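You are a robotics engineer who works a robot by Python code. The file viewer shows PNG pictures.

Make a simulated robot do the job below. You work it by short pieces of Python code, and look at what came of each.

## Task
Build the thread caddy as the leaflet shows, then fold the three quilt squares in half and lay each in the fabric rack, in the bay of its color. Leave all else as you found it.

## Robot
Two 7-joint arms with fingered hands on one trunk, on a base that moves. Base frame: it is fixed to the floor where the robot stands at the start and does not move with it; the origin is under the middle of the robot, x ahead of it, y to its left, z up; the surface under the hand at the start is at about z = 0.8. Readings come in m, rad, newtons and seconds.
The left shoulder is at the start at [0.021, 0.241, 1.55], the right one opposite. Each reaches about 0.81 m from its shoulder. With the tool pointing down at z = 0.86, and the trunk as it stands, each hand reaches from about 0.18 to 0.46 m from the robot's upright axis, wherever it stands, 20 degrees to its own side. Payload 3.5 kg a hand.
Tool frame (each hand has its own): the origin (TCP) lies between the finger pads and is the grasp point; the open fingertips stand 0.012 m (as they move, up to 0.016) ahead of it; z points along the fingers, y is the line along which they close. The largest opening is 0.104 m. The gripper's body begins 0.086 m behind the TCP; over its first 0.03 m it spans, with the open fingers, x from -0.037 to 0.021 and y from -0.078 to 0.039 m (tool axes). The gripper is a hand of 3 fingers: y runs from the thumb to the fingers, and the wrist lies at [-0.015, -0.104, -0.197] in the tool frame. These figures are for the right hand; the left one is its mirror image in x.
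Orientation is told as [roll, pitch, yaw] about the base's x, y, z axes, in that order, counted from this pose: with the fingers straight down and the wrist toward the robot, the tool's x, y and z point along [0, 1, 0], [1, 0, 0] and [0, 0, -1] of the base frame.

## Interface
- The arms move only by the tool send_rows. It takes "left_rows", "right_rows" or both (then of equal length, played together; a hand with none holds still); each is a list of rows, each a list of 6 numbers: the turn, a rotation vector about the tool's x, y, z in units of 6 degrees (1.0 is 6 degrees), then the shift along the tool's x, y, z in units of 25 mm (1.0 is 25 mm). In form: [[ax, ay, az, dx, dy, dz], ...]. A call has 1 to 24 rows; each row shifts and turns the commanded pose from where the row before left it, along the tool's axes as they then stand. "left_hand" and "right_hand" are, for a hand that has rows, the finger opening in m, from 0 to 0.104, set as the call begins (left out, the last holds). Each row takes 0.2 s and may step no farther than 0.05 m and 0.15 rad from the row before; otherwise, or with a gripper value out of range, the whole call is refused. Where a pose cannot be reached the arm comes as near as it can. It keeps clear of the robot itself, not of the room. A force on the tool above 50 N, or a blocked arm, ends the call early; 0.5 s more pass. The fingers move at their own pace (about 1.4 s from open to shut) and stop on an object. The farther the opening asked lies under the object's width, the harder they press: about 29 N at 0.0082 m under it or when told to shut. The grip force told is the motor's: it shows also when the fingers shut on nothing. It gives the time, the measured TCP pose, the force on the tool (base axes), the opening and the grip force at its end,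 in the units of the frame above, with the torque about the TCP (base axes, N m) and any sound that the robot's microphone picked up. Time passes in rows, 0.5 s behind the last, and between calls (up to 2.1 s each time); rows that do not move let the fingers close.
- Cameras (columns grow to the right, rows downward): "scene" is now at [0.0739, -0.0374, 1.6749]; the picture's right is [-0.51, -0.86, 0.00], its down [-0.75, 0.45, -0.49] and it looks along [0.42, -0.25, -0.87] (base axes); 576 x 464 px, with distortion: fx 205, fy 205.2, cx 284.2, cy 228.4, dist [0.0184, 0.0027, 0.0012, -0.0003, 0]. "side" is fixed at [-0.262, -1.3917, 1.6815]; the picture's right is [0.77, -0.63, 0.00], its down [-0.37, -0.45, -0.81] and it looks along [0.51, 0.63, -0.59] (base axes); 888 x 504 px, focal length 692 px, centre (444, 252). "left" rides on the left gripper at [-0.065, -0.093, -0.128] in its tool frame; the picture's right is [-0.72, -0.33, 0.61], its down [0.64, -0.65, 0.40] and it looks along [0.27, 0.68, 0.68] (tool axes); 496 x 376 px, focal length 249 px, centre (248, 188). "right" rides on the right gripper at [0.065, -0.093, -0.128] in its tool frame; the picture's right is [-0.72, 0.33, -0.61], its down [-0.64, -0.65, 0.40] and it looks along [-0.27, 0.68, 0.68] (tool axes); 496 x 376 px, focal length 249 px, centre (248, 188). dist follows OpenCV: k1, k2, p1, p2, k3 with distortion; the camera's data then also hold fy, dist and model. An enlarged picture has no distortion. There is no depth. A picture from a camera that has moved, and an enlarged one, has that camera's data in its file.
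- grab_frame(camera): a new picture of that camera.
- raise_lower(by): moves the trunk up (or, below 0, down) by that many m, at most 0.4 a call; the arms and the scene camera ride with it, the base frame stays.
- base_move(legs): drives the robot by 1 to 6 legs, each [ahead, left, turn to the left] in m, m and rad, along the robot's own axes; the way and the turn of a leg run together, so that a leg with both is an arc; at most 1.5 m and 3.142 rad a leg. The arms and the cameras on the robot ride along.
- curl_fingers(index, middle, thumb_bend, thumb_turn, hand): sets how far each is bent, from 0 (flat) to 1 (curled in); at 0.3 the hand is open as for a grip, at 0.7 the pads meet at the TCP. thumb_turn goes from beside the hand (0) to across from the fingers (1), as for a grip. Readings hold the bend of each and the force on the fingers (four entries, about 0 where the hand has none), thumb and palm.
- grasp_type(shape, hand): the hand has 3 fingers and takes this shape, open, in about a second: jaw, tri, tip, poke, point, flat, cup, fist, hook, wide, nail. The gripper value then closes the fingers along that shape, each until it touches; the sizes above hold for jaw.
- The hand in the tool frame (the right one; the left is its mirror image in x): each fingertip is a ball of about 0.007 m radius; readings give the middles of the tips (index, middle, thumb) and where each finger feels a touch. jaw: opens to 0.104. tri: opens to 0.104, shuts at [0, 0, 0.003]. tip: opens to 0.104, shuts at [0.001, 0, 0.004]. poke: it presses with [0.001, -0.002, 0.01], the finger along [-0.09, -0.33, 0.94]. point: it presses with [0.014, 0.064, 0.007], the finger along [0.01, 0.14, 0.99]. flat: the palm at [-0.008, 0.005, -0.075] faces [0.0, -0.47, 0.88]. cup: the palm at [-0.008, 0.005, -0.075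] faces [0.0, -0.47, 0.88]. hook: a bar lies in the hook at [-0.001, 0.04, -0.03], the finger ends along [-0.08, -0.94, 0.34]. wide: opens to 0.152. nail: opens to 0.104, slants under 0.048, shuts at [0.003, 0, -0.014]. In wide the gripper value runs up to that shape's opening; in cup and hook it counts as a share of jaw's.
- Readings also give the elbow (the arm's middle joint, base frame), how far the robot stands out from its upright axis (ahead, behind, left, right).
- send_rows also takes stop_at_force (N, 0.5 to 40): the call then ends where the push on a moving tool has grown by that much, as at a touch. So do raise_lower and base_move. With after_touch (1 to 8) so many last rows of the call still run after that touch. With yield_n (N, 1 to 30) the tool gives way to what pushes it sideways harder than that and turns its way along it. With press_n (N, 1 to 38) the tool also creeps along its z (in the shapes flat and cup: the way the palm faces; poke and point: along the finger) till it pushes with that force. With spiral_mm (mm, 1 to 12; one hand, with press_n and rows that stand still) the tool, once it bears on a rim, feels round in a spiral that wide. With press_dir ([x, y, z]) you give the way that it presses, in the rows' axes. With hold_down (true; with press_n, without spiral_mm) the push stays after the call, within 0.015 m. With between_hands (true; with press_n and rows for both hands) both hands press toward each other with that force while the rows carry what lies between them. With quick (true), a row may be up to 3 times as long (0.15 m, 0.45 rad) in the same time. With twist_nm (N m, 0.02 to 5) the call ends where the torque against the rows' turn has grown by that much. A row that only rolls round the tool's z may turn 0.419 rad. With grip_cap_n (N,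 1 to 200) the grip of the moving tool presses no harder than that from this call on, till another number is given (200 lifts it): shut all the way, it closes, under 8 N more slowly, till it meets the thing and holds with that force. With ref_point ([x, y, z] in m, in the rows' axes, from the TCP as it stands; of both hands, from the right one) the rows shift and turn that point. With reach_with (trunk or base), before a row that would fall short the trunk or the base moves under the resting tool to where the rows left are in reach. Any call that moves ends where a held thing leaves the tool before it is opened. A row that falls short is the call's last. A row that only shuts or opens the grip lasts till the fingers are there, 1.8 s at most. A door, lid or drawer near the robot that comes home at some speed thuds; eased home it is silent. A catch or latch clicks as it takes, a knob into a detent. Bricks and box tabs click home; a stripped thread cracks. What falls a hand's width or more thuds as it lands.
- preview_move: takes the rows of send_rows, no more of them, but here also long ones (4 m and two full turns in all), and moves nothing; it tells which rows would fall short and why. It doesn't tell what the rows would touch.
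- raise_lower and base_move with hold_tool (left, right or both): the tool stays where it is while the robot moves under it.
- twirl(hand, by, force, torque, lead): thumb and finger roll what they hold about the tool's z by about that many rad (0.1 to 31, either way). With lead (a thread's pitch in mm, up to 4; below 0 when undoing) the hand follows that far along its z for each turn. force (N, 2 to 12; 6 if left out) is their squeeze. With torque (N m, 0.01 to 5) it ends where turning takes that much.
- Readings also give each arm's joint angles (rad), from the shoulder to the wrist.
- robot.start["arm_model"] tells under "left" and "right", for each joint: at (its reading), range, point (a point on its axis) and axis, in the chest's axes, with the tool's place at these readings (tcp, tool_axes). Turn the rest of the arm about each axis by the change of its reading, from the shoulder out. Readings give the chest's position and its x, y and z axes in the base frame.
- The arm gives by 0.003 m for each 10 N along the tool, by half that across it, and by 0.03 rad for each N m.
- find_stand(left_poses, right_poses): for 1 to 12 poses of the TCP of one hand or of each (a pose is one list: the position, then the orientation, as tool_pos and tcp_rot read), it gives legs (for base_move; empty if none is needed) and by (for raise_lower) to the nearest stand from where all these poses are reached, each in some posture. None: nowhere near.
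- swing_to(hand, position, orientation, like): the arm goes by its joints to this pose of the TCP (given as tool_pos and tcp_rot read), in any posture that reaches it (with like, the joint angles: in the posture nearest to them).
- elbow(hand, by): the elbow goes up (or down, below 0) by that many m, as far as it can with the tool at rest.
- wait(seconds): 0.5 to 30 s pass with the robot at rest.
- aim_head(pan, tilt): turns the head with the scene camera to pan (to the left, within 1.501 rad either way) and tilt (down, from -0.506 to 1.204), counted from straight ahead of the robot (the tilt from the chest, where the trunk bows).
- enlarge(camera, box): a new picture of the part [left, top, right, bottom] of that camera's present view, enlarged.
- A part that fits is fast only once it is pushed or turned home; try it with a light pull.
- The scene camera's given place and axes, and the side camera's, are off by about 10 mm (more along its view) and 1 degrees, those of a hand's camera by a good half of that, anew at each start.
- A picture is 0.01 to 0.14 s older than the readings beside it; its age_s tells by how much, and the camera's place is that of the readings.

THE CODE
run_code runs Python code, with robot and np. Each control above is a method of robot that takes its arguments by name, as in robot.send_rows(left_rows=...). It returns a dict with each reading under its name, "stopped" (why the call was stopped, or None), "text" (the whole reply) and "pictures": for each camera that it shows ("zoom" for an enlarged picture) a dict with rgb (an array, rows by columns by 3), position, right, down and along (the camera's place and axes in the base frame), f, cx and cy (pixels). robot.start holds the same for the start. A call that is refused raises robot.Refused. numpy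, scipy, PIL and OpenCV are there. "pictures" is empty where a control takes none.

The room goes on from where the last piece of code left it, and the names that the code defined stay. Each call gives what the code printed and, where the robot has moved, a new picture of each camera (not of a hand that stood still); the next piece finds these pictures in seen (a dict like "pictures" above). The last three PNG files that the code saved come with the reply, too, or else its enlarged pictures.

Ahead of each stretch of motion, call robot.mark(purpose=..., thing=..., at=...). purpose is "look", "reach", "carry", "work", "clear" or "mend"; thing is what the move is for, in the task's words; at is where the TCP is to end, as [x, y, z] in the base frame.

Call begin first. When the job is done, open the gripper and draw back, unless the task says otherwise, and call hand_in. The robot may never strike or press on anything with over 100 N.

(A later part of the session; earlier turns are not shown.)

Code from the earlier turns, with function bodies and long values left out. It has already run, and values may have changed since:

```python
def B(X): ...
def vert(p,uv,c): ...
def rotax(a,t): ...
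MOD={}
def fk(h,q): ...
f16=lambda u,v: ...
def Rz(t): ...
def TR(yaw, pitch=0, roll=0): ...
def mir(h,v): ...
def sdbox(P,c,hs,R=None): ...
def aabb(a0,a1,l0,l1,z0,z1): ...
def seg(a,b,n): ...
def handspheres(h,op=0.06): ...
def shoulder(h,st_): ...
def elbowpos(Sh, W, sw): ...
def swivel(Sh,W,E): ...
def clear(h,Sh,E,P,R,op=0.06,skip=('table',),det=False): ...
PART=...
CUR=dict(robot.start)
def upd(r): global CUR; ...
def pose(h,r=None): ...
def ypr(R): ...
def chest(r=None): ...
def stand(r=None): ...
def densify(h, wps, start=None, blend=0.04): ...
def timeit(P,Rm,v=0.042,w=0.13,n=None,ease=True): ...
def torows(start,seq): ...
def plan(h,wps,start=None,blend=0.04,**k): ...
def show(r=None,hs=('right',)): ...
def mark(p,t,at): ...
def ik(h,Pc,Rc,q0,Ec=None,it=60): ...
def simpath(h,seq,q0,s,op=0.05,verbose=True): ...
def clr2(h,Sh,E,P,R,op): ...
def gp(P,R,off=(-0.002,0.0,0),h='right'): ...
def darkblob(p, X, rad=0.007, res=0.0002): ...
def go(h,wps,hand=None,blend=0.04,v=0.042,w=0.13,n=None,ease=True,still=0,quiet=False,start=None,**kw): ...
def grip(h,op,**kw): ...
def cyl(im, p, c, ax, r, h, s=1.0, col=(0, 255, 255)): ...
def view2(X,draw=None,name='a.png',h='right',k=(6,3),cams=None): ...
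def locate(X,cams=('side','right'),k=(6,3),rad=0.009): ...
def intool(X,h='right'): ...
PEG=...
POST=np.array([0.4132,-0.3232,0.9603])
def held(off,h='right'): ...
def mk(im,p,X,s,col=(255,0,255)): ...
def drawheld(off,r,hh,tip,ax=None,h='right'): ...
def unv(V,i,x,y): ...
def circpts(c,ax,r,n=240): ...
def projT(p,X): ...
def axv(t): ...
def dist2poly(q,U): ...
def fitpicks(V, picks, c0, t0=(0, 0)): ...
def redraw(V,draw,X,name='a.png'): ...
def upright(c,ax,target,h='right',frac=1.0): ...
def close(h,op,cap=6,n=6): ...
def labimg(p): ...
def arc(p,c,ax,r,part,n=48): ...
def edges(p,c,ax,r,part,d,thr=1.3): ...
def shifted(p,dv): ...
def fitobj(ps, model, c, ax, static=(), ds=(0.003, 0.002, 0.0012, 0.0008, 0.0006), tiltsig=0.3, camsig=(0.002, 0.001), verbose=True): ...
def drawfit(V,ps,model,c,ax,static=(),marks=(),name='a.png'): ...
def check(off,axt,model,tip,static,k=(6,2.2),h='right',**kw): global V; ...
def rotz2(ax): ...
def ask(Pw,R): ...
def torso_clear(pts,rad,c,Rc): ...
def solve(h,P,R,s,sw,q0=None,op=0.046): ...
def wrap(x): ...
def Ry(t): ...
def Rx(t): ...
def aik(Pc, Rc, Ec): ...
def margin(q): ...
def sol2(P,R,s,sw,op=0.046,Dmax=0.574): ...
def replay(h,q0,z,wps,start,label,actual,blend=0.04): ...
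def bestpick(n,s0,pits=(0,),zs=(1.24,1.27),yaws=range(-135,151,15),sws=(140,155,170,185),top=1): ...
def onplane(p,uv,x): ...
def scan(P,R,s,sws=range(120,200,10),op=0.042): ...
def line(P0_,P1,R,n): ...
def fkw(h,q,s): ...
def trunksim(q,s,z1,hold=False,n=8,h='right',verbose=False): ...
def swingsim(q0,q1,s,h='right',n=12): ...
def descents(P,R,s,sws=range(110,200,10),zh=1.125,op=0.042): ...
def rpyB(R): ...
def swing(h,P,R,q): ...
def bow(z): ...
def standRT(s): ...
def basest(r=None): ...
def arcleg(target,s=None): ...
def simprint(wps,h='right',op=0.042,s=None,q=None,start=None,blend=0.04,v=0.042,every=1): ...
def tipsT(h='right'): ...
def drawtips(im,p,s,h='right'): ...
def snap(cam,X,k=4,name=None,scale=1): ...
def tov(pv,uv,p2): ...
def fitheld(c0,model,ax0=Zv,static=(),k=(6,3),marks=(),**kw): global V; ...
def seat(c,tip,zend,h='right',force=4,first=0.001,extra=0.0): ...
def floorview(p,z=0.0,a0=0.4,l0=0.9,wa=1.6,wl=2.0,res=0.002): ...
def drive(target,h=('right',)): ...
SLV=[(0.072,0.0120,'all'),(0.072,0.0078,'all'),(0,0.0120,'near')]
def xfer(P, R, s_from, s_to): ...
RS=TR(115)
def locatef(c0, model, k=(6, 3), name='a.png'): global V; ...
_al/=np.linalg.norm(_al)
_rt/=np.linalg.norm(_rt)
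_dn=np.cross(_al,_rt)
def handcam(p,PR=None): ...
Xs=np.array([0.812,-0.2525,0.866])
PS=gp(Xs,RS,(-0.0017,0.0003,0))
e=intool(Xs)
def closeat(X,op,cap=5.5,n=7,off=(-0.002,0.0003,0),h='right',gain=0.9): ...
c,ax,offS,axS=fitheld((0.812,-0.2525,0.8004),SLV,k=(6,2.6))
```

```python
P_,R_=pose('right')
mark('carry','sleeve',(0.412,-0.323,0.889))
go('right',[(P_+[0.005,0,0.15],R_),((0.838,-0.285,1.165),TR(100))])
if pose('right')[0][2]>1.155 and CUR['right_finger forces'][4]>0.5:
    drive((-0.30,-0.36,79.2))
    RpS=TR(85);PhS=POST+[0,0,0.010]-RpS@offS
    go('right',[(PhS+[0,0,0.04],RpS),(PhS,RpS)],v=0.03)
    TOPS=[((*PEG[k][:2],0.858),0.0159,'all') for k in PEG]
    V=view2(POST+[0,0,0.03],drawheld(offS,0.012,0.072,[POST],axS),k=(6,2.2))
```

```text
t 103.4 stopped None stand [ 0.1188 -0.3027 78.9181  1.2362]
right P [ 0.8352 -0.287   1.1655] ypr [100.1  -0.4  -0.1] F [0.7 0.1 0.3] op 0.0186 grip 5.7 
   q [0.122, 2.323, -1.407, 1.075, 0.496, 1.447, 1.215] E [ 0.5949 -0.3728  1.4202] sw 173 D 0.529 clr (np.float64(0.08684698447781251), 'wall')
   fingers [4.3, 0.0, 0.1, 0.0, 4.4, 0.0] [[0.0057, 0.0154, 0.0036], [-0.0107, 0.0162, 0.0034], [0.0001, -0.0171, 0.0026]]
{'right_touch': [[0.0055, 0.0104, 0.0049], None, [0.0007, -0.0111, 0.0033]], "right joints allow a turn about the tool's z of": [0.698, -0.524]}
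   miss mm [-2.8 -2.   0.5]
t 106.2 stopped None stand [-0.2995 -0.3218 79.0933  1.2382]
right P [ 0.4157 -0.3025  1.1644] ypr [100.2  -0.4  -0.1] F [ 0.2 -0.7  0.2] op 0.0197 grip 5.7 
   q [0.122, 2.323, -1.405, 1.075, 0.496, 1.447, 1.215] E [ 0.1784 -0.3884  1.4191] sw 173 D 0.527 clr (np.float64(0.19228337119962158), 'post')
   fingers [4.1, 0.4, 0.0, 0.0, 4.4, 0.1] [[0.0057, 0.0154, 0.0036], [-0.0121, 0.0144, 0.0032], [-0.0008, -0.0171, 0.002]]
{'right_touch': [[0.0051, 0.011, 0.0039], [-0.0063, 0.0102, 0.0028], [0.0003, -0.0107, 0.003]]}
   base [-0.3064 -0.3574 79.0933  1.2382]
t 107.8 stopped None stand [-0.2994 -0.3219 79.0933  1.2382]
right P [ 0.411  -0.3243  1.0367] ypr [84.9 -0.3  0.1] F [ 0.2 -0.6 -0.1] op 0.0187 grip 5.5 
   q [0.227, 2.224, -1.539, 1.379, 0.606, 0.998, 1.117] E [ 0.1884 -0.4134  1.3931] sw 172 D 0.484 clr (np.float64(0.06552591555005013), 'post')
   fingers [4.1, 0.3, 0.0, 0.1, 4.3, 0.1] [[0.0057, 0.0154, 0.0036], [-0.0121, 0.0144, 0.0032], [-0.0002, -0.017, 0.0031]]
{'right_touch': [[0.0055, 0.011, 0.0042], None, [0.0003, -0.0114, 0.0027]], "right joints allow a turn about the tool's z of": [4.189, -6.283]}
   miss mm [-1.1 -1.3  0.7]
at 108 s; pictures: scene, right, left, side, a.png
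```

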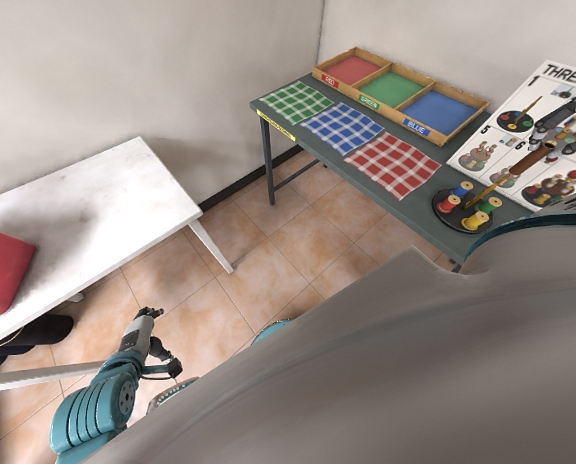

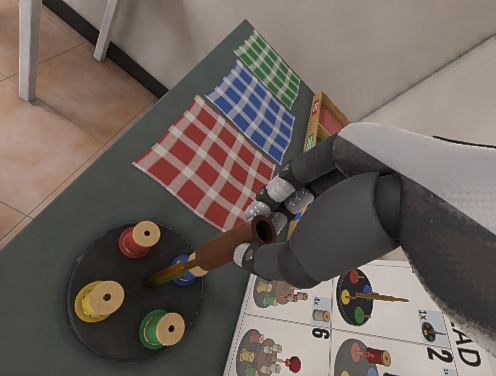

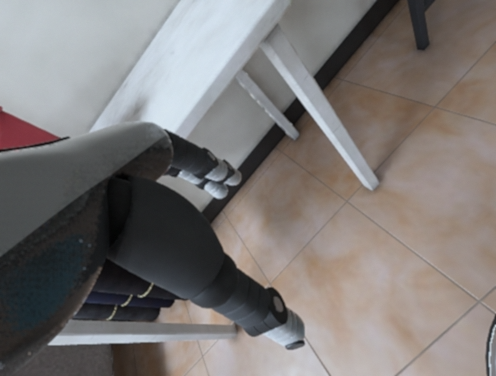

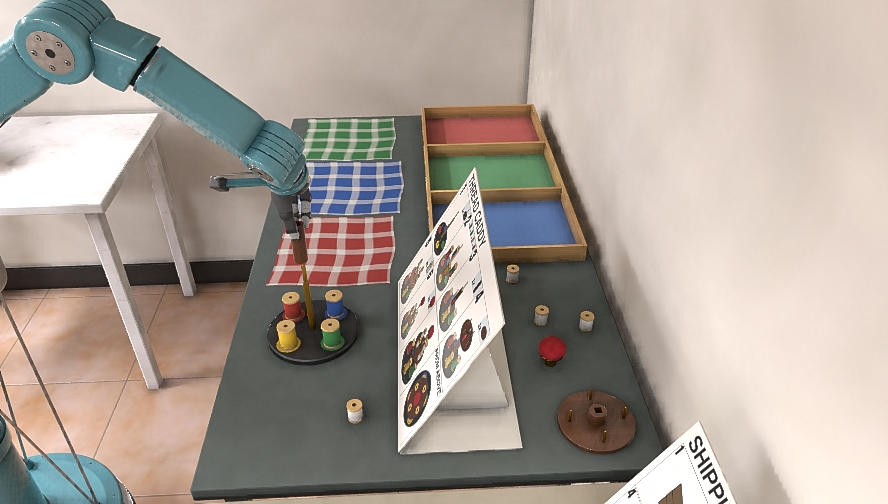

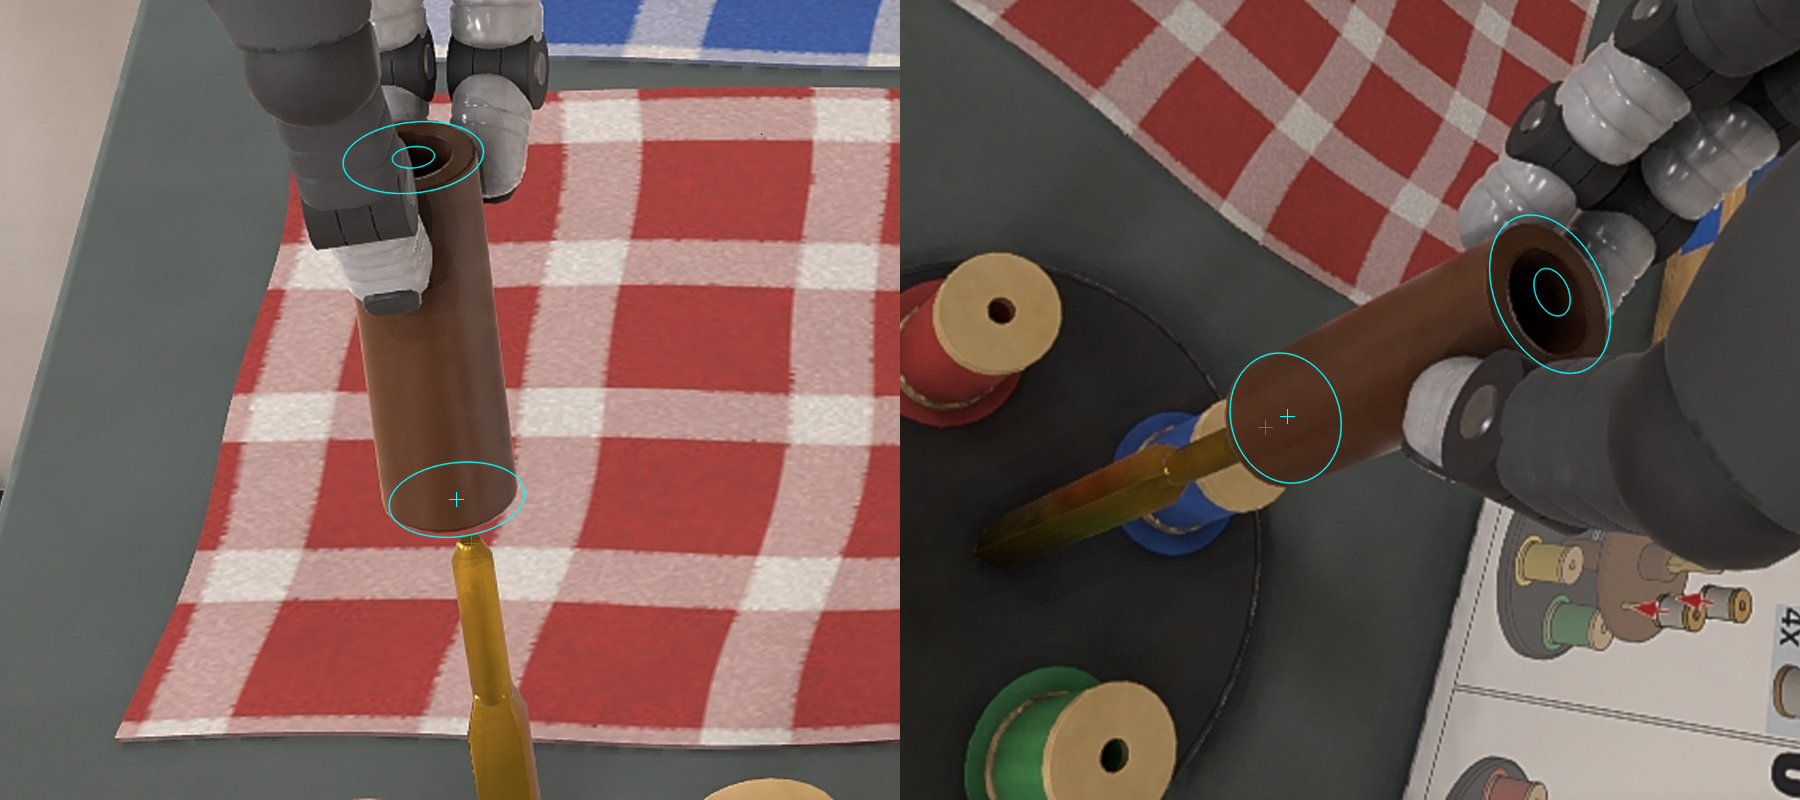

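```python
show()
print(offS,axS)
c,ax=check(offS,axS,SLV,POST,TOPS)
print(c,ax)
```

```text
t 107.8 stopped None stand [-0.2994 -0.3219 79.0933  1.2382]
right P [ 0.411  -0.3243  1.0367] ypr [84.9 -0.3  0.1] F [ 0.2 -0.6 -0.1] op 0.0187 grip 5.5 
   q [0.227, 2.224, -1.539, 1.379, 0.606, 0.998, 1.117] E [ 0.1884 -0.4134  1.3931] sw 172 D 0.484 clr (np.float64(0.06552591555005013), 'post')
   fingers [4.1, 0.3, 0.0, 0.1, 4.3, 0.1] [[0.0057, 0.0154, 0.0036], [-0.0121, 0.0144, 0.0032], [-0.0002, -0.017, 0.0031]]
{"left joints allow a turn about the tool's z of": [4.887, -1.571], "right joints allow a turn about the tool's z of": [4.189, -6.283], 'left_mean force': [0.12, -0.13, 0.1], 'right_mean force': [-0.2, -0.19, 0.32], 'right_touch': [[0.0055, 0.011, 0.0042], None, [0.0003, -0.0114, 0.0027]]}
[-0.001  -0.0001  0.0657] [-0.0091  0.0507 -0.9987]
inliers [(50, 60), (30, 34), (75, 83), (52, 85)] dv [ 0.0006  0.0001  0.0002  0.     -0.0001 -0.      0.0003  0.0049 -0.0021 -0.0001 -0.0018  0.0002]
foot - tip mm [-2.2 -0.3 12.3] tilt deg [0.9 1.6]  (by readings [-1.2 -1.  10.7] )
[ 0.411  -0.3235  0.9726] [0.0149 0.0285 0.9995]
at 108 s; pictures: a.png
```

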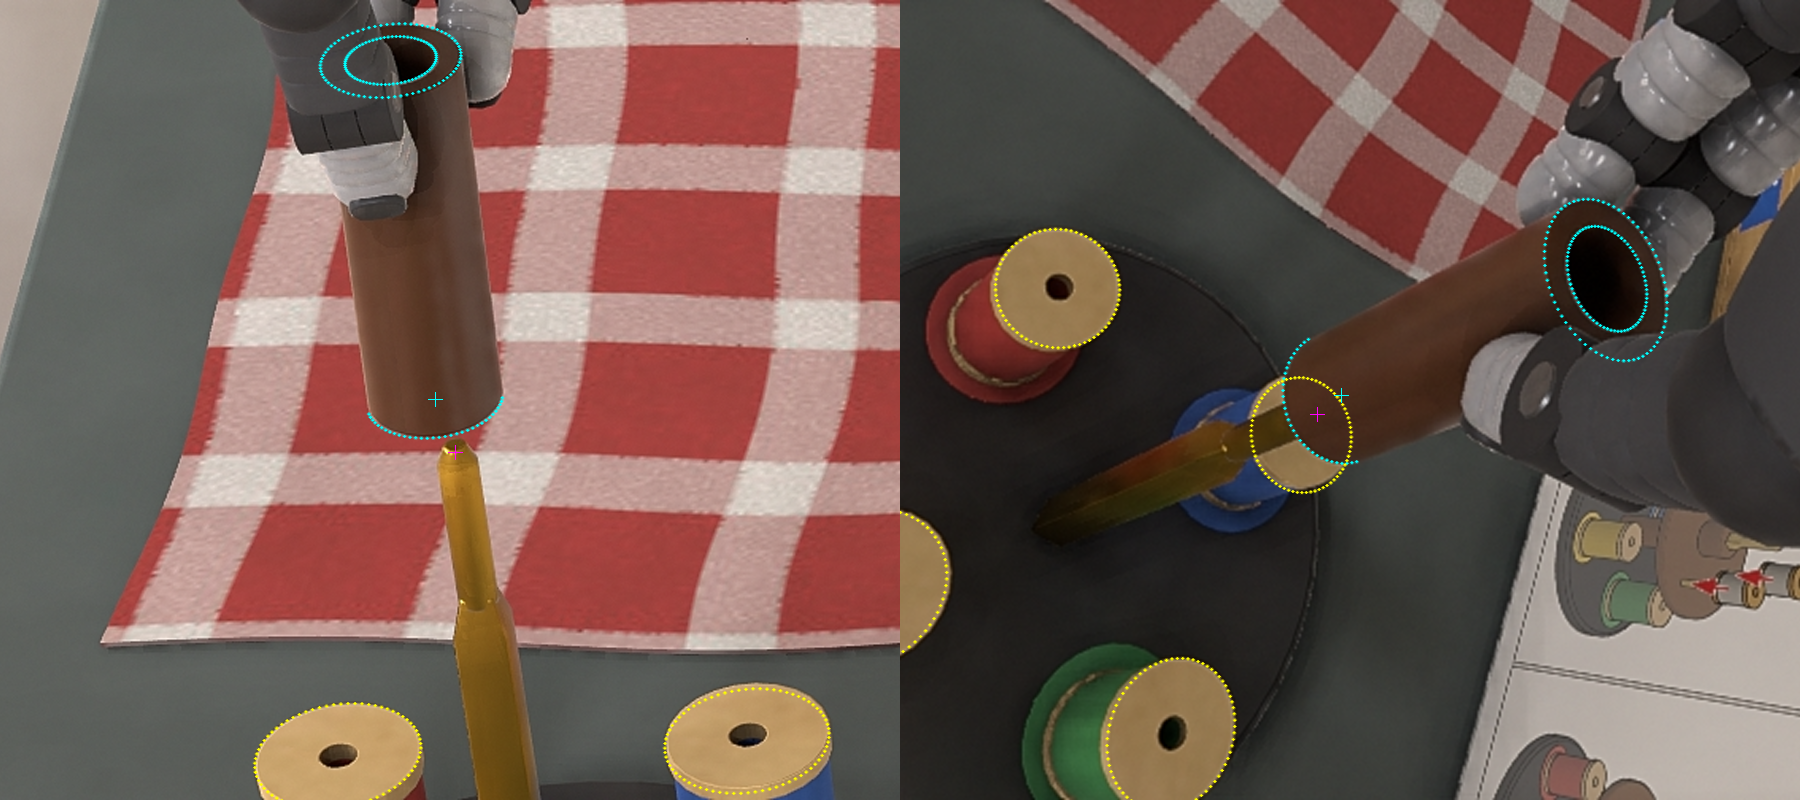

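```python
P0,R0_=pose('right')
P1,R1=upright(c,ax,[POST[0],POST[1],c[2]-0.004])
print(P1,ypr(R1))
seq=[(P1,R1)]+[(np.array([P1[0],P1[1],z]),R1) for z in np.linspace(P1[2],0.890,16)[1:]]
o=simpath('right',seq[::3]+[seq[-1]],CUR['right_joint angles'],basest(),0.02)
```

```text
[ 0.4123 -0.3259  1.0326] [84.9446 -1.988  -0.6468]
[ 0.412 -0.326  1.033] [85. -2. -1.] [ 0.27  2.21 -1.57  1.38  0.62  0.99  1.08] err0.0000 sw170 0.062 post
[ 0.412 -0.326  1.004] [85. -2. -1.] [ 0.29  2.15 -1.59  1.38  0.64  0.95  1.04] err0.0000 sw170 0.034 post
[ 0.412 -0.326  0.976] [85. -2. -1.] [ 0.31  2.08 -1.61  1.36  0.65  0.91  1.  ] err0.0000 sw169 0.008 post
[ 0.412 -0.326  0.947] [85. -2. -1.] [ 0.34  2.01 -1.64  1.33  0.67  0.89  0.96] err0.0000 sw169 0.002 post
[ 0.412 -0.326  0.919] [85. -2. -1.] [ 0.36  1.94 -1.68  1.29  0.7   0.87  0.92] err0.0000 sw170 0.002 post
[ 0.412 -0.326  0.89 ] [85. -2. -1.] [ 0.39  1.86 -1.72  1.23  0.73  0.86  0.88] err0.0000 sw171 -0.006 post
[ 0.412 -0.326  0.89 ] [85. -2. -1.] [ 0.39  1.86 -1.72  1.23  0.73  0.86  0.88] err0.0000 sw171 -0.006 post
at 108 s; pictures: none, as the robot has not moved
```

```python
P1,R1=upright(c,ax,[POST[0]+0.0002,POST[1]+0.0010,c[2]-0.005],frac=0.6)
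print(P1,ypr(R1))
seq=[(P1,R1)]+[(np.array([P1[0],P1[1],z]),R1) for z in np.linspace(P1[2],0.890,15)[1:]]
mark('carry','sleeve',seq[-1][0])
r=upd(robot.send_rows(right_rows=torows(pose('right'),seq),stop_at_force=4));show(r)
V=view2(POST-[0,0,0.07],k=(5,1.6))
```

```text
[ 0.4129 -0.3241  1.0317] [84.9365 -1.3074 -0.3651]
t 114.0 stopped None stand [-0.2995 -0.3219 79.0933  1.2382]
right P [ 0.4121 -0.3228  0.8915] ypr [85.2 -1.1 -0.6] F [-0.8  0.1 -0.2] op 0.0186 grip 5.8 
   q [0.351, 1.864, -1.676, 1.229, 0.709, 0.852, 0.902] E [ 0.226  -0.4228  1.2914] sw 170 D 0.505 clr (np.float64(-0.004616240839921133), 'post')
   fingers [4.0, 0.1, 0.0, 0.0, 4.5, 0.1] [[0.0057, 0.0154, 0.0036], [-0.0121, 0.0144, 0.0032], [-0.0002, -0.017, 0.0031]]
{'right_touch': [[0.0048, 0.0107, 0.0034], None, [0.001, -0.0112, 0.003]], "right joints allow a turn about the tool's z of": [0.698, -0.873]}
at 114 s; pictures: scene, right, side, a.png
```

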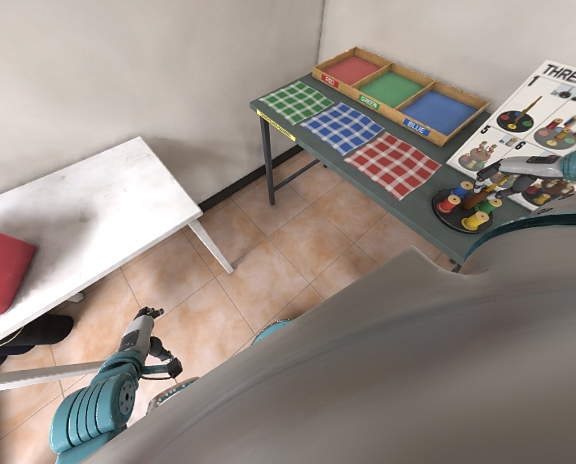

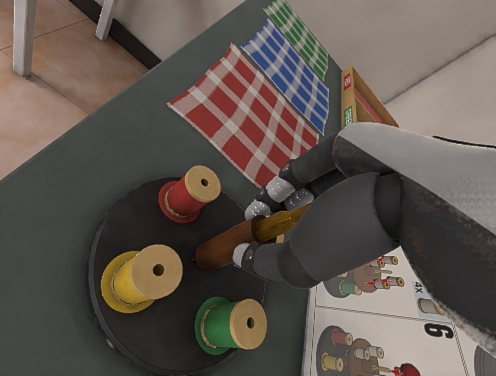

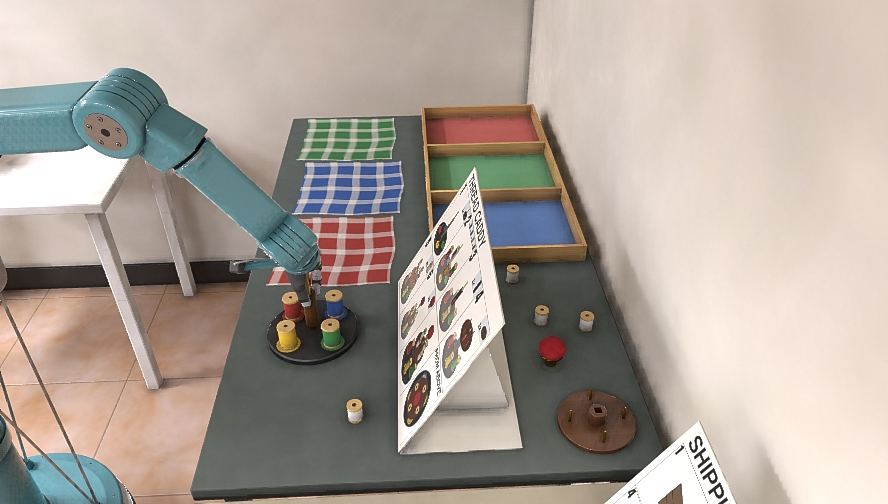

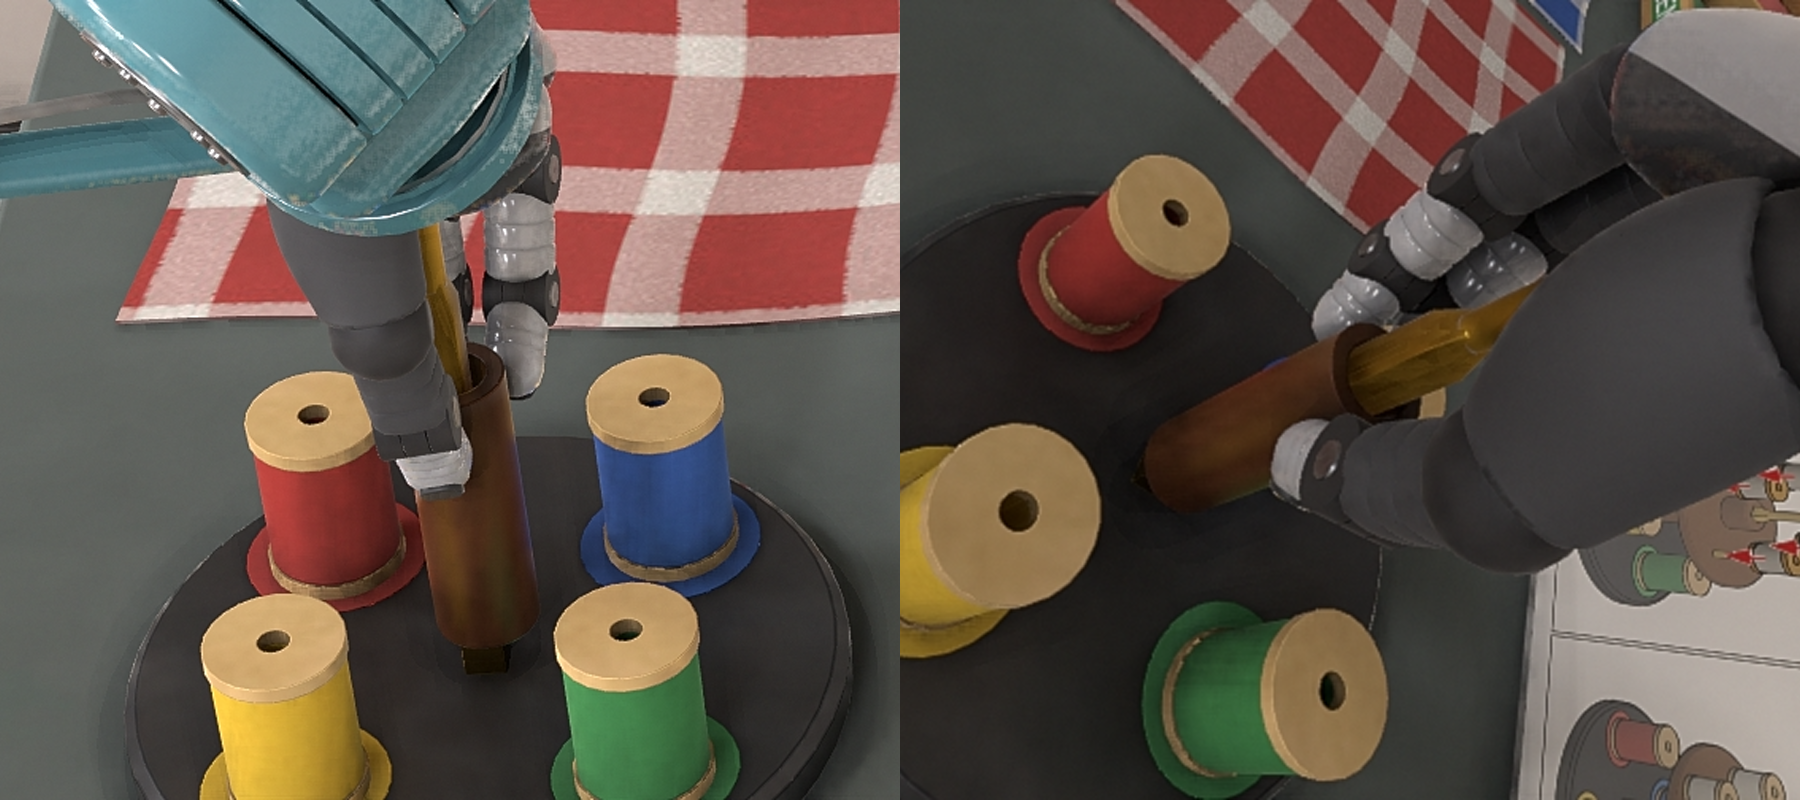

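```python
Pt=np.array([0.888,-0.561,0.822])
res=[]
for sl in(-0.34,-0.37,-0.40,-0.43):
  for hd in(68,72,76,80):
    for yaw in(-45,-60,-75,-90,-105):
      for pit in(0,6):
        s=(0.11,sl,hd,1.238);R=TR(yaw,pit)
        for sw in(150,165,180,195):
            x=sol2(Pt,R,s,sw,Dmax=0.57)
            if x is None: continue
            qs=[q for q in x[0] if q[5]>0 and -0.95<q[0]<1.5 and abs(q[2])<2.4]
            if qs: res.append((round(float(x[1][0]),3),x[1][1],sl,hd,yaw,pit,sw,round(float(x[2]),3),qs[0].round(2).tolist()))
res.sort(key=lambda r:-r[0])
for r_ in res[:25]: print(r_)
print()
for r_ in [x for x in res if x[5]==0][:15]: print(r_)
print(CUR['right_joint angles'],MOD['right']['rng'])
print({k:v for k,v in CUR.items() if 'stand' in k or 'reach' in k or 'out' in k})
```

```text
(0.027, 'leaf', -0.43, 80, -75, 6, 180, 0.541, [-0.42, 1.65, -1.05, 0.96, -0.89, 0.66, -1.25])
(0.026, 'leaf', -0.4, 76, -75, 6, 180, 0.543, [-0.83, 1.68, -0.64, 0.95, -0.89, 0.65, -1.28])
(0.026, 'leaf', -0.43, 76, -75, 6, 165, 0.539, [-0.29, 1.64, -0.93, 0.98, -1.2, 0.78, -1.12])
(0.025, 'leaf', -0.4, 72, -75, 6, 165, 0.541, [-0.83, 1.66, -0.4, 0.96, -1.19, 0.77, -1.15])
(0.025, 'leaf', -0.4, 80, -75, 6, 180, 0.546, [0.47, 1.63, -1.94, 0.92, -0.88, 0.64, -1.32])
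(0.025, 'leaf', -0.43, 80, -75, 6, 165, 0.541, [1.05, 1.66, -2.28, 0.96, -1.2, 0.76, -1.15])
(0.025, 'leaf', -0.43, 80, -90, 6, 165, 0.56, [-0.89, 1.53, -0.33, 0.76, -1.02, 0.95, -1.1])
(0.024, 'leaf', -0.37, 76, -75, 6, 180, 0.548, [-0.44, 1.62, -1.03, 0.9, -0.87, 0.64, -1.36])
(0.024, 'leaf', -0.4, 76, -75, 6, 165, 0.543, [0.65, 1.63, -1.88, 0.95, -1.19, 0.76, -1.18])
(0.024, 'leaf', -0.4, 76, -90, 6, 165, 0.561, [0.48, 1.54, -1.71, 0.75, -1.02, 0.94, -1.13])
(0.023, 'leaf', -0.4, 80, -90, 6, 180, 0.564, [0.12, 1.54, -1.59, 0.71, -0.73, 0.87, -1.25])
(0.023, 'leaf', -0.43, 72, -60, 6, 180, 0.522, [-0.94, 1.83, -0.52, 1.12, -1.09, 0.49, -1.23])
(0.023, 'leaf', -0.43, 76, -60, 6, 180, 0.523, [-0.63, 1.74, -0.83, 1.11, -1.09, 0.48, -1.26])
(0.022, 'leaf', -0.37, 72, -75, 6, 165, 0.545, [-0.34, 1.61, -0.88, 0.92, -1.19, 0.75, -1.22])
(0.022, 'leaf', -0.4, 72, -60, 6, 180, 0.526, [-0.82, 1.77, -0.64, 1.09, -1.08, 0.47, -1.3])
(0.022, 'leaf', -0.4, 76, -60, 6, 180, 0.528, [-0.34, 1.7, -1.13, 1.08, -1.07, 0.46, -1.34])
(0.022, 'leaf', -0.43, 68, -90, 6, 150, 0.559, [1.39, 1.38, -2.38, 0.77, -1.26, 1.08, -0.98])
(0.022, 'leaf', -0.43, 72, -75, 6, 150, 0.538, [-0.62, 1.6, -0.37, 0.98, -1.44, 0.91, -1.05])
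(0.022, 'leaf', -0.43, 72, -90, 6, 150, 0.558, [1.12, 1.48, -2.11, 0.79, -1.28, 1.07, -0.99])
(0.022, 'leaf', -0.43, 76, -90, 6, 150, 0.558, [-0.38, 1.52, -0.6, 0.79, -1.29, 1.05, -1.02])
(0.022, 'leaf', -0.43, 80, -60, 6, 180, 0.526, [0.02, 1.69, -1.49, 1.09, -1.08, 0.47, -1.3])
(0.022, 'leaf', -0.43, 80, -60, 6, 195, 0.526, [-0.83, 1.74, -0.87, 1.09, -0.65, 0.36, -1.53])
(0.021, 'leaf', -0.37, 72, -90, 6, 165, 0.564, [1.06, 1.5, -2.28, 0.71, -1.02, 0.94, -1.16])
(0.021, 'leaf', -0.37, 76, -90, 6, 180, 0.566, [0.9, 1.51, -2.37, 0.69, -0.72, 0.87, -1.28])
(0.021, 'leaf', -0.43, 68, -60, 6, 165, 0.523, [-0.95, 1.79, -0.27, 1.11, -1.36, 0.65, -1.13])

(0.02, 'leaf', -0.43, 80, -75, 0, 180, 0.538, [-0.82, 1.67, -0.65, 0.99, -1.07, 0.7, -1.06])
(0.019, 'leaf', -0.4, 80, -75, 0, 180, 0.541, [-0.27, 1.62, -1.2, 0.96, -1.08, 0.68, -1.11])
(0.019, 'leaf', -0.43, 76, -75, 0, 165, 0.536, [-0.8, 1.65, -0.43, 1.0, -1.34, 0.83, -0.96])
(0.018, 'leaf', -0.37, 76, -75, 0, 180, 0.543, [-0.89, 1.65, -0.58, 0.94, -1.08, 0.67, -1.14])
(0.018, 'leaf', -0.4, 76, -75, 0, 165, 0.539, [-0.02, 1.61, -1.21, 0.98, -1.35, 0.81, -1.01])
(0.018, 'leaf', -0.43, 80, -75, 0, 165, 0.538, [0.82, 1.63, -2.05, 0.99, -1.35, 0.82, -0.99])
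(0.018, 'leaf', -0.43, 80, -90, 0, 165, 0.562, [0.25, 1.52, -1.48, 0.74, -1.12, 1.01, -1.01])
(0.017, 'leaf', -0.4, 76, -90, 0, 165, 0.562, [0.88, 1.49, -2.11, 0.73, -1.13, 1.0, -1.03])
(0.016, 'leaf', -0.37, 72, -75, 0, 165, 0.541, [-0.89, 1.63, -0.34, 0.96, -1.35, 0.8, -1.04])
(0.016, 'leaf', -0.4, 80, -90, 0, 180, 0.564, [0.73, 1.5, -2.2, 0.7, -0.85, 0.92, -1.13])
(0.015, 'leaf', -0.34, 76, -75, 0, 180, 0.549, [-0.13, 1.59, -1.34, 0.89, -1.06, 0.65, -1.22])
(0.015, 'leaf', -0.37, 76, -75, 0, 165, 0.543, [1.16, 1.63, -2.39, 0.94, -1.36, 0.78, -1.07])
(0.014, 'leaf', -0.34, 72, -75, 0, 165, 0.546, [0.21, 1.59, -1.44, 0.91, -1.35, 0.77, -1.11])
(0.014, 'leaf', -0.37, 72, -90, 0, 165, 0.564, [1.09, 1.45, -2.32, 0.7, -1.13, 1.0, -1.06])
(0.014, 'leaf', -0.4, 80, -90, 0, 165, 0.564, [-0.49, 1.49, -0.73, 0.7, -1.13, 0.99, -1.07])
[0.351, 1.864, -1.676, 1.229, 0.709, 0.852, 0.902] [[-1.1519  2.9671]
 [-0.4014  2.5656]
 [-2.5656  2.5656]
 [ 0.0349  2.5133]
 [-2.8623  2.8623]
 [-2.0071  2.0071]
 [-3.002   3.002 ]]
{'stands out': [0.375, 0.24, 0.345, 0.779], "left joints allow a turn about the tool's z of": [4.887, -1.571], "right joints allow a turn about the tool's z of": [0.698, -0.873]}
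at 114 s; pictures: none, as the robot has not moved
```

```python
sN=(0.11,-0.37,76,1.238);sF=basest()
Rt=TR(-70,5);Pg=gp([0.888,-0.561,0.826],Rt);Ph=Pg.copy();Ph[2]=1.125
Pf,Rf=xfer(Ph,Rt,sN,sF);print(Pf,ypr(Rf))
P,R=pose('right')
wps=[(P+[0,0,0.105],R),([0.44,-0.40,1.085],TR(10,2)),(Pf,Rf)]
seq,rows,q1=simprint(wps,op=0.038,blend=0.035,every=2);print(len(rows))
print('descent')
seq2,rows2,q2=simprint([(Pg,Rt)],op=0.038,s=sN,q=q1,start=(Ph,Rt))
```

```text
[ 0.4827 -0.5055  1.125 ] [-66.9067   5.       0.    ]
[ 0.412 -0.323  0.912] [85. -1. -1.] [ 0.34  1.92 -1.65  1.28  0.68  0.85  0.92] e0.000 sw170 0.013 post torso 0.32
[ 0.412 -0.323  0.989] [85. -1. -1.] [ 0.29  2.12 -1.58  1.38  0.63  0.91  1.04] e0.000 sw169 0.025 post torso 0.31
[ 0.418 -0.338  1.014] [70. -1. -0.] [ 0.28  2.23 -1.61  1.49  0.74  0.79  1.15] e0.000 sw171 0.043 post torso 0.30
[ 0.423 -0.353  1.031] [56. -0.  0.] [ 0.27  2.31 -1.62  1.59  0.84  0.66  1.26] e0.000 sw172 0.061 post torso 0.29
[ 0.428 -0.368  1.048] [41.  1.  0.] [ 0.22  2.39 -1.62  1.66  0.94  0.54  1.39] e0.000 sw175 0.081 post torso 0.29
[ 0.434 -0.383  1.065] [27.  1.  0.] [ 0.14  2.46 -1.61  1.72  1.04  0.44  1.55] e0.000 sw179 0.105 post torso 0.28
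[ 0.439 -0.397  1.082] [13.  2.  0.] [ 0.    2.51 -1.61  1.74  1.11  0.39  1.77] e0.000 sw-172 0.130 post torso 0.28
[ 0.447 -0.416  1.091] [-2.  2.  0.] [-0.17  2.52 -1.63  1.72  1.16  0.4   2.03] e0.000 sw-162 0.147 post torso 0.28
[ 0.455 -0.436  1.099] [-16.   3.   0.] [-0.38  2.5  -1.66  1.67  1.16  0.48  2.36] e0.000 sw-148 0.162 post torso 0.28
[ 0.463 -0.456  1.106] [-31.   4.   1.] [-0.59  2.46 -1.7   1.59  1.12  0.6   2.73] e0.000 sw-134 0.177 post torso 0.29
[ 0.471 -0.476  1.114] [-45.   4.   0.] [-1.    2.36 -1.8   1.47  1.31  0.93  3.  ] e0.003 sw-107 0.194 post torso 0.30
[ 0.479 -0.496  1.121] [-60.   5.   0.] [-1.15  2.25 -1.87  1.32  1.34  1.14  3.  ] e0.096 sw-94 0.210 leaf torso 0.31
[ 0.483 -0.505  1.125] [-67.   5.   0.] [-1.15  2.19 -1.9   1.23  1.31  1.2   3.  ] e0.144 sw-92 0.211 leaf torso 0.31
25
descent
[ 0.89  -0.56   1.105] [-70.   5.   0.] [-1.15  2.2  -1.82  1.25  1.29  1.14  3.  ] e0.145 sw-96 0.056 wall torso 0.31
[ 0.89  -0.56   1.068] [-70.   5.   0.] [-1.15  2.22 -1.7   1.29  1.26  1.02  3.  ] e0.148 sw-102 0.056 wall torso 0.31
[ 0.89  -0.56   1.028] [-70.   5.   0.] [-1.15  2.21 -1.56  1.3   1.24  0.9   3.  ] e0.153 sw-108 0.056 wall torso 0.31
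[ 0.89  -0.56   0.988] [-70.   5.   0.] [-1.15  2.2  -1.42  1.3   1.22  0.78  3.  ] e0.161 sw-115 0.056 wall torso 0.31
[ 0.89  -0.56   0.947] [-70.   5.   0.] [-1.15  2.17 -1.29  1.29  1.19  0.67  3.  ] e0.173 sw-121 0.056 wall torso 0.31
[ 0.89  -0.56   0.907] [-70.   5.   0.] [-1.15  2.15 -1.15  1.27  1.17  0.56  3.  ] e0.190 sw-128 0.056 wall torso 0.32
[ 0.89  -0.56   0.866] [-70.   5.   0.] [-1.15  2.13 -1.01  1.24  1.17  0.46  3.  ] e0.214 sw-136 0.051 leaf torso 0.32
[ 0.89  -0.56   0.838] [-70.   5.   0.] [-1.15  2.11 -0.93  1.22  1.18  0.41  3.  ] e0.235 sw-141 0.038 leaf torso 0.32
[ 0.89  -0.56   0.826] [-70.   5.   0.] [-1.15  2.11 -0.89  1.21  1.18  0.39  3.  ] e0.246 sw-143 0.033 leaf torso 0.32
at 114 s; pictures: none, as the robot has not moved
```

```python
P,R=pose('right')
for pm,am,zm in((15,0.47,1.09),(22,0.47,1.09),(30,0.46,1.08)):
    wps=[(P+[0,0,0.10],R),([am,-0.41,zm],TR(10,pm)),(Pf,Rf)]
    print(pm)
    seq,rows,q1=simprint(wps,op=0.038,blend=0.035,every=3);print(len(rows))
```

```text
15
[ 0.412 -0.323  0.912] [85. -1. -1.] [ 0.34  1.92 -1.65  1.28  0.68  0.85  0.93] e0.000 sw170 0.013 post torso 0.32
[ 0.419 -0.333  1.003] [77.  0.  1.] [ 0.25  2.17 -1.58  1.4   0.67  0.87  1.14] e0.000 sw171 0.032 post torso 0.30
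[ 0.435 -0.357  1.031] [56.  5.  2.] [ 0.13  2.26 -1.58  1.44  0.76  0.77  1.44] e0.000 sw178 0.062 post torso 0.30
[ 0.452 -0.382  1.059] [34. 10.  2.] [-0.06  2.32 -1.59  1.42  0.83  0.74  1.8 ] e0.000 sw-169 0.101 post torso 0.30
[ 0.468 -0.407  1.087] [13. 14.  0.] [-0.29  2.34 -1.64  1.33  0.85  0.82  2.22] e0.000 sw-154 0.145 post torso 0.30
[ 0.473 -0.434  1.099] [-9. 13. -1.] [-0.43  2.36 -1.69  1.36  0.92  0.78  2.55] e0.000 sw-144 0.168 post torso 0.29
[ 0.477 -0.461  1.109] [-31.  10.  -2.] [-0.61  2.36 -1.74  1.36  0.95  0.79  2.92] e0.000 sw-131 0.186 post torso 0.30
[ 0.48  -0.488  1.118] [-53.   7.  -1.] [-1.15  2.24 -1.87  1.3   1.37  1.16  3.  ] e0.060 sw-94 0.205 leaf torso 0.31
[ 0.483 -0.505  1.125] [-67.   5.  -0.] [-1.15  2.19 -1.9   1.23  1.31  1.2   3.  ] e0.144 sw-92 0.211 leaf torso 0.31
25
22
[ 0.412 -0.323  0.912] [85. -1. -1.] [ 0.34  1.92 -1.65  1.28  0.68  0.85  0.93] e0.000 sw170 0.013 post torso 0.32
[ 0.419 -0.333  1.003] [77.  1.  1.] [ 0.24  2.16 -1.57  1.39  0.66  0.88  1.16] e0.000 sw172 0.032 post torso 0.30
[ 0.435 -0.357  1.031] [56.  8.  3.] [ 0.07  2.24 -1.56  1.39  0.73  0.82  1.51] e0.000 sw-178 0.061 post torso 0.30
[ 0.452 -0.382  1.059] [35. 15.  3.] [-0.14  2.28 -1.57  1.32  0.76  0.85  1.91] e0.000 sw-165 0.099 post torso 0.30
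[ 0.468 -0.407  1.086] [13. 21.  1.] [-0.36  2.26 -1.63  1.16  0.77  0.99  2.36] e0.000 sw-150 0.142 post torso 0.30
[ 0.473 -0.434  1.099] [-10.  18.  -2.] [-0.46  2.3  -1.7   1.22  0.83  0.92  2.66] e0.000 sw-141 0.170 post torso 0.30
[ 0.477 -0.461  1.109] [-31.  13.  -3.] [-0.6   2.32 -1.75  1.28  0.88  0.88  2.99] e0.000 sw-131 0.187 post torso 0.30
[ 0.48  -0.488  1.118] [-53.   8.  -2.] [-1.15  2.22 -1.88  1.26  1.36  1.19  3.  ] e0.064 sw-93 0.205 leaf torso 0.31
[ 0.483 -0.505  1.125] [-67.   5.  -0.] [-1.15  2.19 -1.9   1.23  1.31  1.2   3.  ] e0.144 sw-92 0.211 leaf torso 0.31
25
30
[ 0.412 -0.323  0.912] [85. -1. -1.] [ 0.34  1.92 -1.65  1.28  0.68  0.85  0.92] e0.000 sw170 0.013 post torso 0.32
[ 0.417 -0.332  1.001] [77.  2.  1.] [ 0.22  2.16 -1.56  1.38  0.64  0.88  1.17] e0.000 sw172 0.030 post torso 0.30
[ 0.43  -0.356  1.025] [58. 10.  5.] [ 0.03  2.22 -1.53  1.36  0.69  0.86  1.54] e0.000 sw-177 0.052 post torso 0.30
[ 0.443 -0.379  1.049] [38. 19.  5.] [-0.19  2.25 -1.54  1.26  0.7   0.93  1.95] e0.000 sw-164 0.084 post torso 0.30
[ 0.456 -0.403  1.072] [17. 28.  2.] [-0.39  2.2  -1.59  1.06  0.69  1.1   2.38] e0.000 sw-150 0.120 post torso 0.30
[ 0.464 -0.428  1.088] [-6. 26. -3.] [-0.47  2.22 -1.68  1.08  0.74  1.08  2.68] e0.000 sw-141 0.156 post torso 0.30
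[ 0.47  -0.454  1.101] [-27.  19.  -5.] [-0.57  2.27 -1.74  1.19  0.81  0.98  2.95] e0.000 sw-133 0.179 post torso 0.30
[ 0.477 -0.48   1.113] [-47.  11.  -3.] [-1.15  2.21 -1.88  1.23  1.37  1.24  3.  ] e0.034 sw-93 0.199 post torso 0.31
[ 0.482 -0.503  1.124] [-65.   6.  -0.] [-1.15  2.2  -1.9   1.23  1.32  1.21  3.  ] e0.133 sw-92 0.210 leaf torso 0.31
[ 0.483 -0.505  1.125] [-67.   5.  -0.] [-1.15  2.19 -1.9   1.23  1.31  1.2   3.  ] e0.144 sw-92 0.211 leaf torso 0.31
26
at 114 s; pictures: none, as the robot has not moved
```

```python
for pm,am,zm in((-15,0.45,1.07),(-25,0.47,1.08)):
    wps=[(P+[0,0,0.10],R),([am,-0.41,zm],TR(10,pm)),(Pf,Rf)]
    print(pm)
    seq,rows,q1=simprint(wps,op=0.038,blend=0.035,every=3);print(len(rows))
d=descents(Pg,Rt,sN,sws=(150,165,180,195,210),op=0.038)
```

```text
-15
[ 0.412 -0.323  0.912] [85. -1. -1.] [ 0.34  1.92 -1.65  1.28  0.68  0.85  0.93] e0.000 sw170 0.013 post torso 0.32
[ 0.417 -0.333  1.001] [77. -3. -2.] [ 0.33  2.18 -1.63  1.46  0.72  0.83  1.04] e0.000 sw169 0.031 post torso 0.30
[ 0.427 -0.358  1.023] [55. -7. -3.] [ 0.47  2.32 -1.71  1.65  0.95  0.57  1.04] e0.000 sw165 0.057 post torso 0.29
[ 0.438 -0.383  1.046] [ 34. -11.  -2.] [ 0.71  2.45 -1.72  1.81  1.22  0.18  0.92] e0.000 sw150 0.093 post torso 0.28
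[ 0.449 -0.408  1.068] [ 12. -15.  -0.] [ 1.33  2.56 -1.62  1.93  0.97 -0.56  1.04] e0.000 sw111 0.122 post torso 0.27
[ 0.458 -0.435  1.084] [-10. -10.   3.] [ 1.3   2.51 -1.51  1.88  1.02 -0.89  1.3 ] e0.000 sw109 0.147 post torso 0.27
[ 0.468 -0.461  1.1  ] [-32.  -4.   3.] [ 1.23  2.42 -1.41  1.72  1.16 -1.16  1.47] e0.000 sw109 0.174 post torso 0.28
[ 0.477 -0.488  1.115] [-53.   2.   2.] [ 1.15  2.31 -1.32  1.46  1.31 -1.4   1.58] e0.000 sw109 0.202 post torso 0.29
[ 0.483 -0.505  1.125] [-67.   5.   0.] [ 1.08  2.21 -1.26  1.21  1.39 -1.55  1.61] e0.000 sw109 0.211 leaf torso 0.30
25
-25
[ 0.412 -0.323  0.912] [85. -1. -1.] [ 0.34  1.92 -1.65  1.28  0.68  0.85  0.92] e0.000 sw170 0.013 post torso 0.32
[ 0.418 -0.332  1.001] [77. -3. -2.] [ 0.35  2.18 -1.64  1.45  0.72  0.83  1.02] e0.000 sw168 0.032 post torso 0.30
[ 0.434 -0.356  1.025] [ 57. -10.  -4.] [ 0.54  2.31 -1.74  1.64  0.97  0.58  0.95] e0.000 sw162 0.063 post torso 0.29
[ 0.45 -0.38  1.05] [ 37. -17.  -4.] [ 0.93  2.47 -1.75  1.8   1.29  0.13  0.66] e0.000 sw139 0.096 post torso 0.27
[ 0.466 -0.404  1.074] [ 15. -24.  -1.] [ 1.6   2.57 -1.66  1.93  0.78 -0.58  0.94] e0.016 sw97 0.124 post torso 0.27
[ 0.473 -0.43   1.089] [ -7. -19.   4.] [ 1.62  2.53 -1.56  1.93  0.75 -0.96  1.21] e0.000 sw92 0.148 post torso 0.27
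[ 0.476 -0.455  1.101] [-27. -11.   5.] [ 1.56  2.43 -1.45  1.81  0.88 -1.28  1.38] e0.000 sw91 0.171 post torso 0.28
[ 0.479 -0.48   1.113] [-47.  -2.   4.] [ 1.5   2.3  -1.34  1.57  1.   -1.54  1.49] e0.000 sw90 0.196 post torso 0.30
[ 0.482 -0.503  1.124] [-65.   4.   1.] [ 1.43  2.16 -1.24  1.25  1.08 -1.74  1.54] e0.000 sw88 0.210 leaf torso 0.31
[ 0.483 -0.505  1.125] [-67.   5.   0.] [ 1.42  2.14 -1.23  1.21  1.08 -1.76  1.54] e0.000 sw87 0.211 leaf torso 0.31
26
   hover sw 150 [ 0.49  2.31 -1.4   1.21 -1.15  1.14 -1.58] ->  [ 0.52  1.65 -1.88  0.96 -1.11  0.63 -1.29] sw 172 min clr 0.023 leaf margin 0.29 err 0.0000
   hover sw 165 [ 0.28  2.33 -1.47  1.21 -0.9   1.01 -1.67] ->  [ 0.16  1.64 -1.57  0.96 -1.04  0.6  -1.32] sw 176 min clr 0.024 leaf margin 0.27 err 0.0000
   hover sw 180 [ 0.08  2.34 -1.54  1.21 -0.61  0.9  -1.81] ->  [-0.27  1.65 -1.21  0.96 -0.94  0.58 -1.35] sw -179 min clr 0.024 leaf margin 0.26 err 0.0000
   hover sw 195 [-0.13  2.34 -1.61  1.21 -0.28  0.83 -1.99] ->  [-0.8   1.68 -0.8   0.96 -0.76  0.53 -1.43] sw -172 min clr 0.025 leaf margin 0.26 err 0.0000
   hover sw 210 [-0.34  2.33 -1.68  1.21  0.08  0.82 -2.2 ] ->  [-1.15  1.74 -0.6   0.96 -0.49  0.48 -1.57] sw -162 min clr 0.025 leaf margin 0.00 err 0.0001
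at 114 s; pictures: none, as the robot has not moved
```

```python
seq,rows,qa=simprint([(P+[0,0,0.11],R)],op=0.038)
qh=d[165]
swingsim(qa,qh,sF)
print('other branch');qb=qh.copy();qb[4]+=np.pi;qb[5]*=-1;qb[6]+=np.pi;print(qb)
swingsim(qa,qb,sF)
print('carry')
for yaw in(-70,):
    Rp=TR(yaw,5);Pp=gp([POST[0],POST[1],0.995],Rp)
    seq,rows,q3=simprint([(Pp+[0.01,-0.03,0.07],Rp),(Pp,Rp),(Pp-[0,0,0.085],Rp)],op=0.025,s=sF,q=qh,start=(Pf,Rf))
```

```text
[ 0.412 -0.323  0.908] [85. -1. -1.] [ 0.34  1.91 -1.65  1.27  0.69  0.85  0.92] e0.000 sw170 0.011 post torso 0.32
[ 0.412 -0.323  0.937] [85. -1. -1.] [ 0.32  1.99 -1.62  1.32  0.66  0.86  0.96] e0.000 sw169 0.013 post torso 0.31
[ 0.412 -0.323  0.969] [85. -1. -1.] [ 0.3   2.07 -1.59  1.35  0.64  0.89  1.01] e0.000 sw169 0.013 post torso 0.31
[ 0.412 -0.323  0.992] [85. -1. -1.] [ 0.28  2.12 -1.57  1.37  0.62  0.92  1.04] e0.000 sw169 0.026 post torso 0.31
[ 0.412 -0.323  1.002] [85. -1. -1.] [ 0.28  2.15 -1.57  1.38  0.62  0.93  1.05] e0.000 sw169 0.034 post torso 0.30
[ 0.412 -0.323  1.002] [85. -1. -1.] 0.036 post
[ 0.42  -0.342  1.002] [101.   5.  -9.] 0.027 post
[ 0.429 -0.361  1.006] [116.  12. -15.] 0.028 post
[ 0.44  -0.377  1.013] [132.  21. -19.] 0.040 post
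[ 0.451 -0.391  1.021] [149.  28. -18.] 0.055 post
[ 0.461 -0.403  1.032] [168.  35. -14.] 0.074 post
[ 0.469 -0.414  1.043] [-171.   38.   -8.] 0.096 post
[ 0.475 -0.425  1.054] [-149.   38.    1.] 0.119 post
[ 0.479 -0.437  1.066] [-128.   35.    7.] 0.144 post
[ 0.481 -0.451  1.078] [-110.   28.   11.] 0.169 post
[ 0.482 -0.466  1.092] [-94.  20.  10.] 0.181 post
[ 0.483 -0.485  1.107] [-80.  12.   7.] 0.197 post
[ 0.483 -0.505  1.125] [-67.   5.   0.] 0.209 leaf
other branch
[ 0.2837  2.3257 -1.4666  1.2076  2.2433 -1.0053  1.4691]
[ 0.412 -0.323  1.002] [85. -1. -1.] 0.036 post
[ 0.459 -0.324  1.015] [73. -3. -6.] 0.057 post
[ 0.501 -0.334  1.033] [ 61.  -6. -11.] 0.093 post
[ 0.537 -0.351  1.053] [ 48.  -9. -13.] 0.122 leaf
[ 0.564 -0.375  1.073] [ 35. -13. -14.] 0.107 leaf
[ 0.582 -0.402  1.091] [ 21. -16. -13.] 0.100 leaf
[ 0.59  -0.431  1.106] [  7. -17. -10.] 0.101 leaf
[ 0.589 -0.459  1.116] [ -7. -17.  -7.] 0.107 leaf
[ 0.579 -0.482  1.123] [-20. -16.  -3.] 0.119 leaf
[ 0.562 -0.5    1.126] [-33. -13.  -1.] 0.136 leaf
[ 0.539 -0.511  1.126] [-46.  -8.   1.] 0.157 leaf
[ 0.512 -0.512  1.126] [-57.  -2.   1.] 0.182 leaf
[ 0.483 -0.505  1.125] [-67.   5.   0.] 0.209 leaf
carry
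[ 0.476 -0.488  1.118] [-67.   5.   0.] [ 0.24  2.34 -1.43  1.28 -0.9   0.99 -1.61] e0.000 sw166 0.209 post torso 0.29
[ 0.464 -0.457  1.106] [-68.   5.   0.] [ 0.16  2.37 -1.36  1.38 -0.91  0.96 -1.49] e0.000 sw167 0.177 post torso 0.29
[ 0.451 -0.422  1.092] [-69.   5.   0.] [ 0.08  2.39 -1.27  1.47 -0.91  0.94 -1.37] e0.000 sw169 0.145 post torso 0.29
[ 0.438 -0.387  1.079] [-69.   5.  -0.] [-0.    2.4  -1.18  1.54 -0.91  0.94 -1.26] e0.000 sw170 0.116 post torso 0.29
[ 0.426 -0.354  1.061] [-70.   5.   0.] [-0.09  2.4  -1.08  1.59 -0.91  0.93 -1.14] e0.000 sw171 0.091 post torso 0.29
[ 0.42  -0.336  1.026] [-70.   5.   0.] [-0.19  2.36 -1.01  1.61 -0.94  0.88 -1.04] e0.000 sw173 0.056 post torso 0.29
[ 0.416 -0.324  0.989] [-70.   5.   0.] [-0.29  2.3  -0.93  1.6  -0.97  0.83 -0.95] e0.000 sw174 0.020 post torso 0.30
[ 0.415 -0.323  0.95 ] [-70.   5.   0.] [-0.4   2.23 -0.87  1.57 -1.01  0.78 -0.88] e0.000 sw175 0.006 post torso 0.30
[ 0.415 -0.323  0.922] [-70.   5.   0.] [-0.48  2.17 -0.81  1.54 -1.05  0.75 -0.83] e0.000 sw175 0.006 post torso 0.31
[ 0.415 -0.323  0.91 ] [-70.   5.   0.] [-0.52  2.15 -0.78  1.53 -1.06  0.74 -0.81] e0.000 sw175 0.006 post torso 0.31
at 114 s; pictures: none, as the robot has not moved
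```

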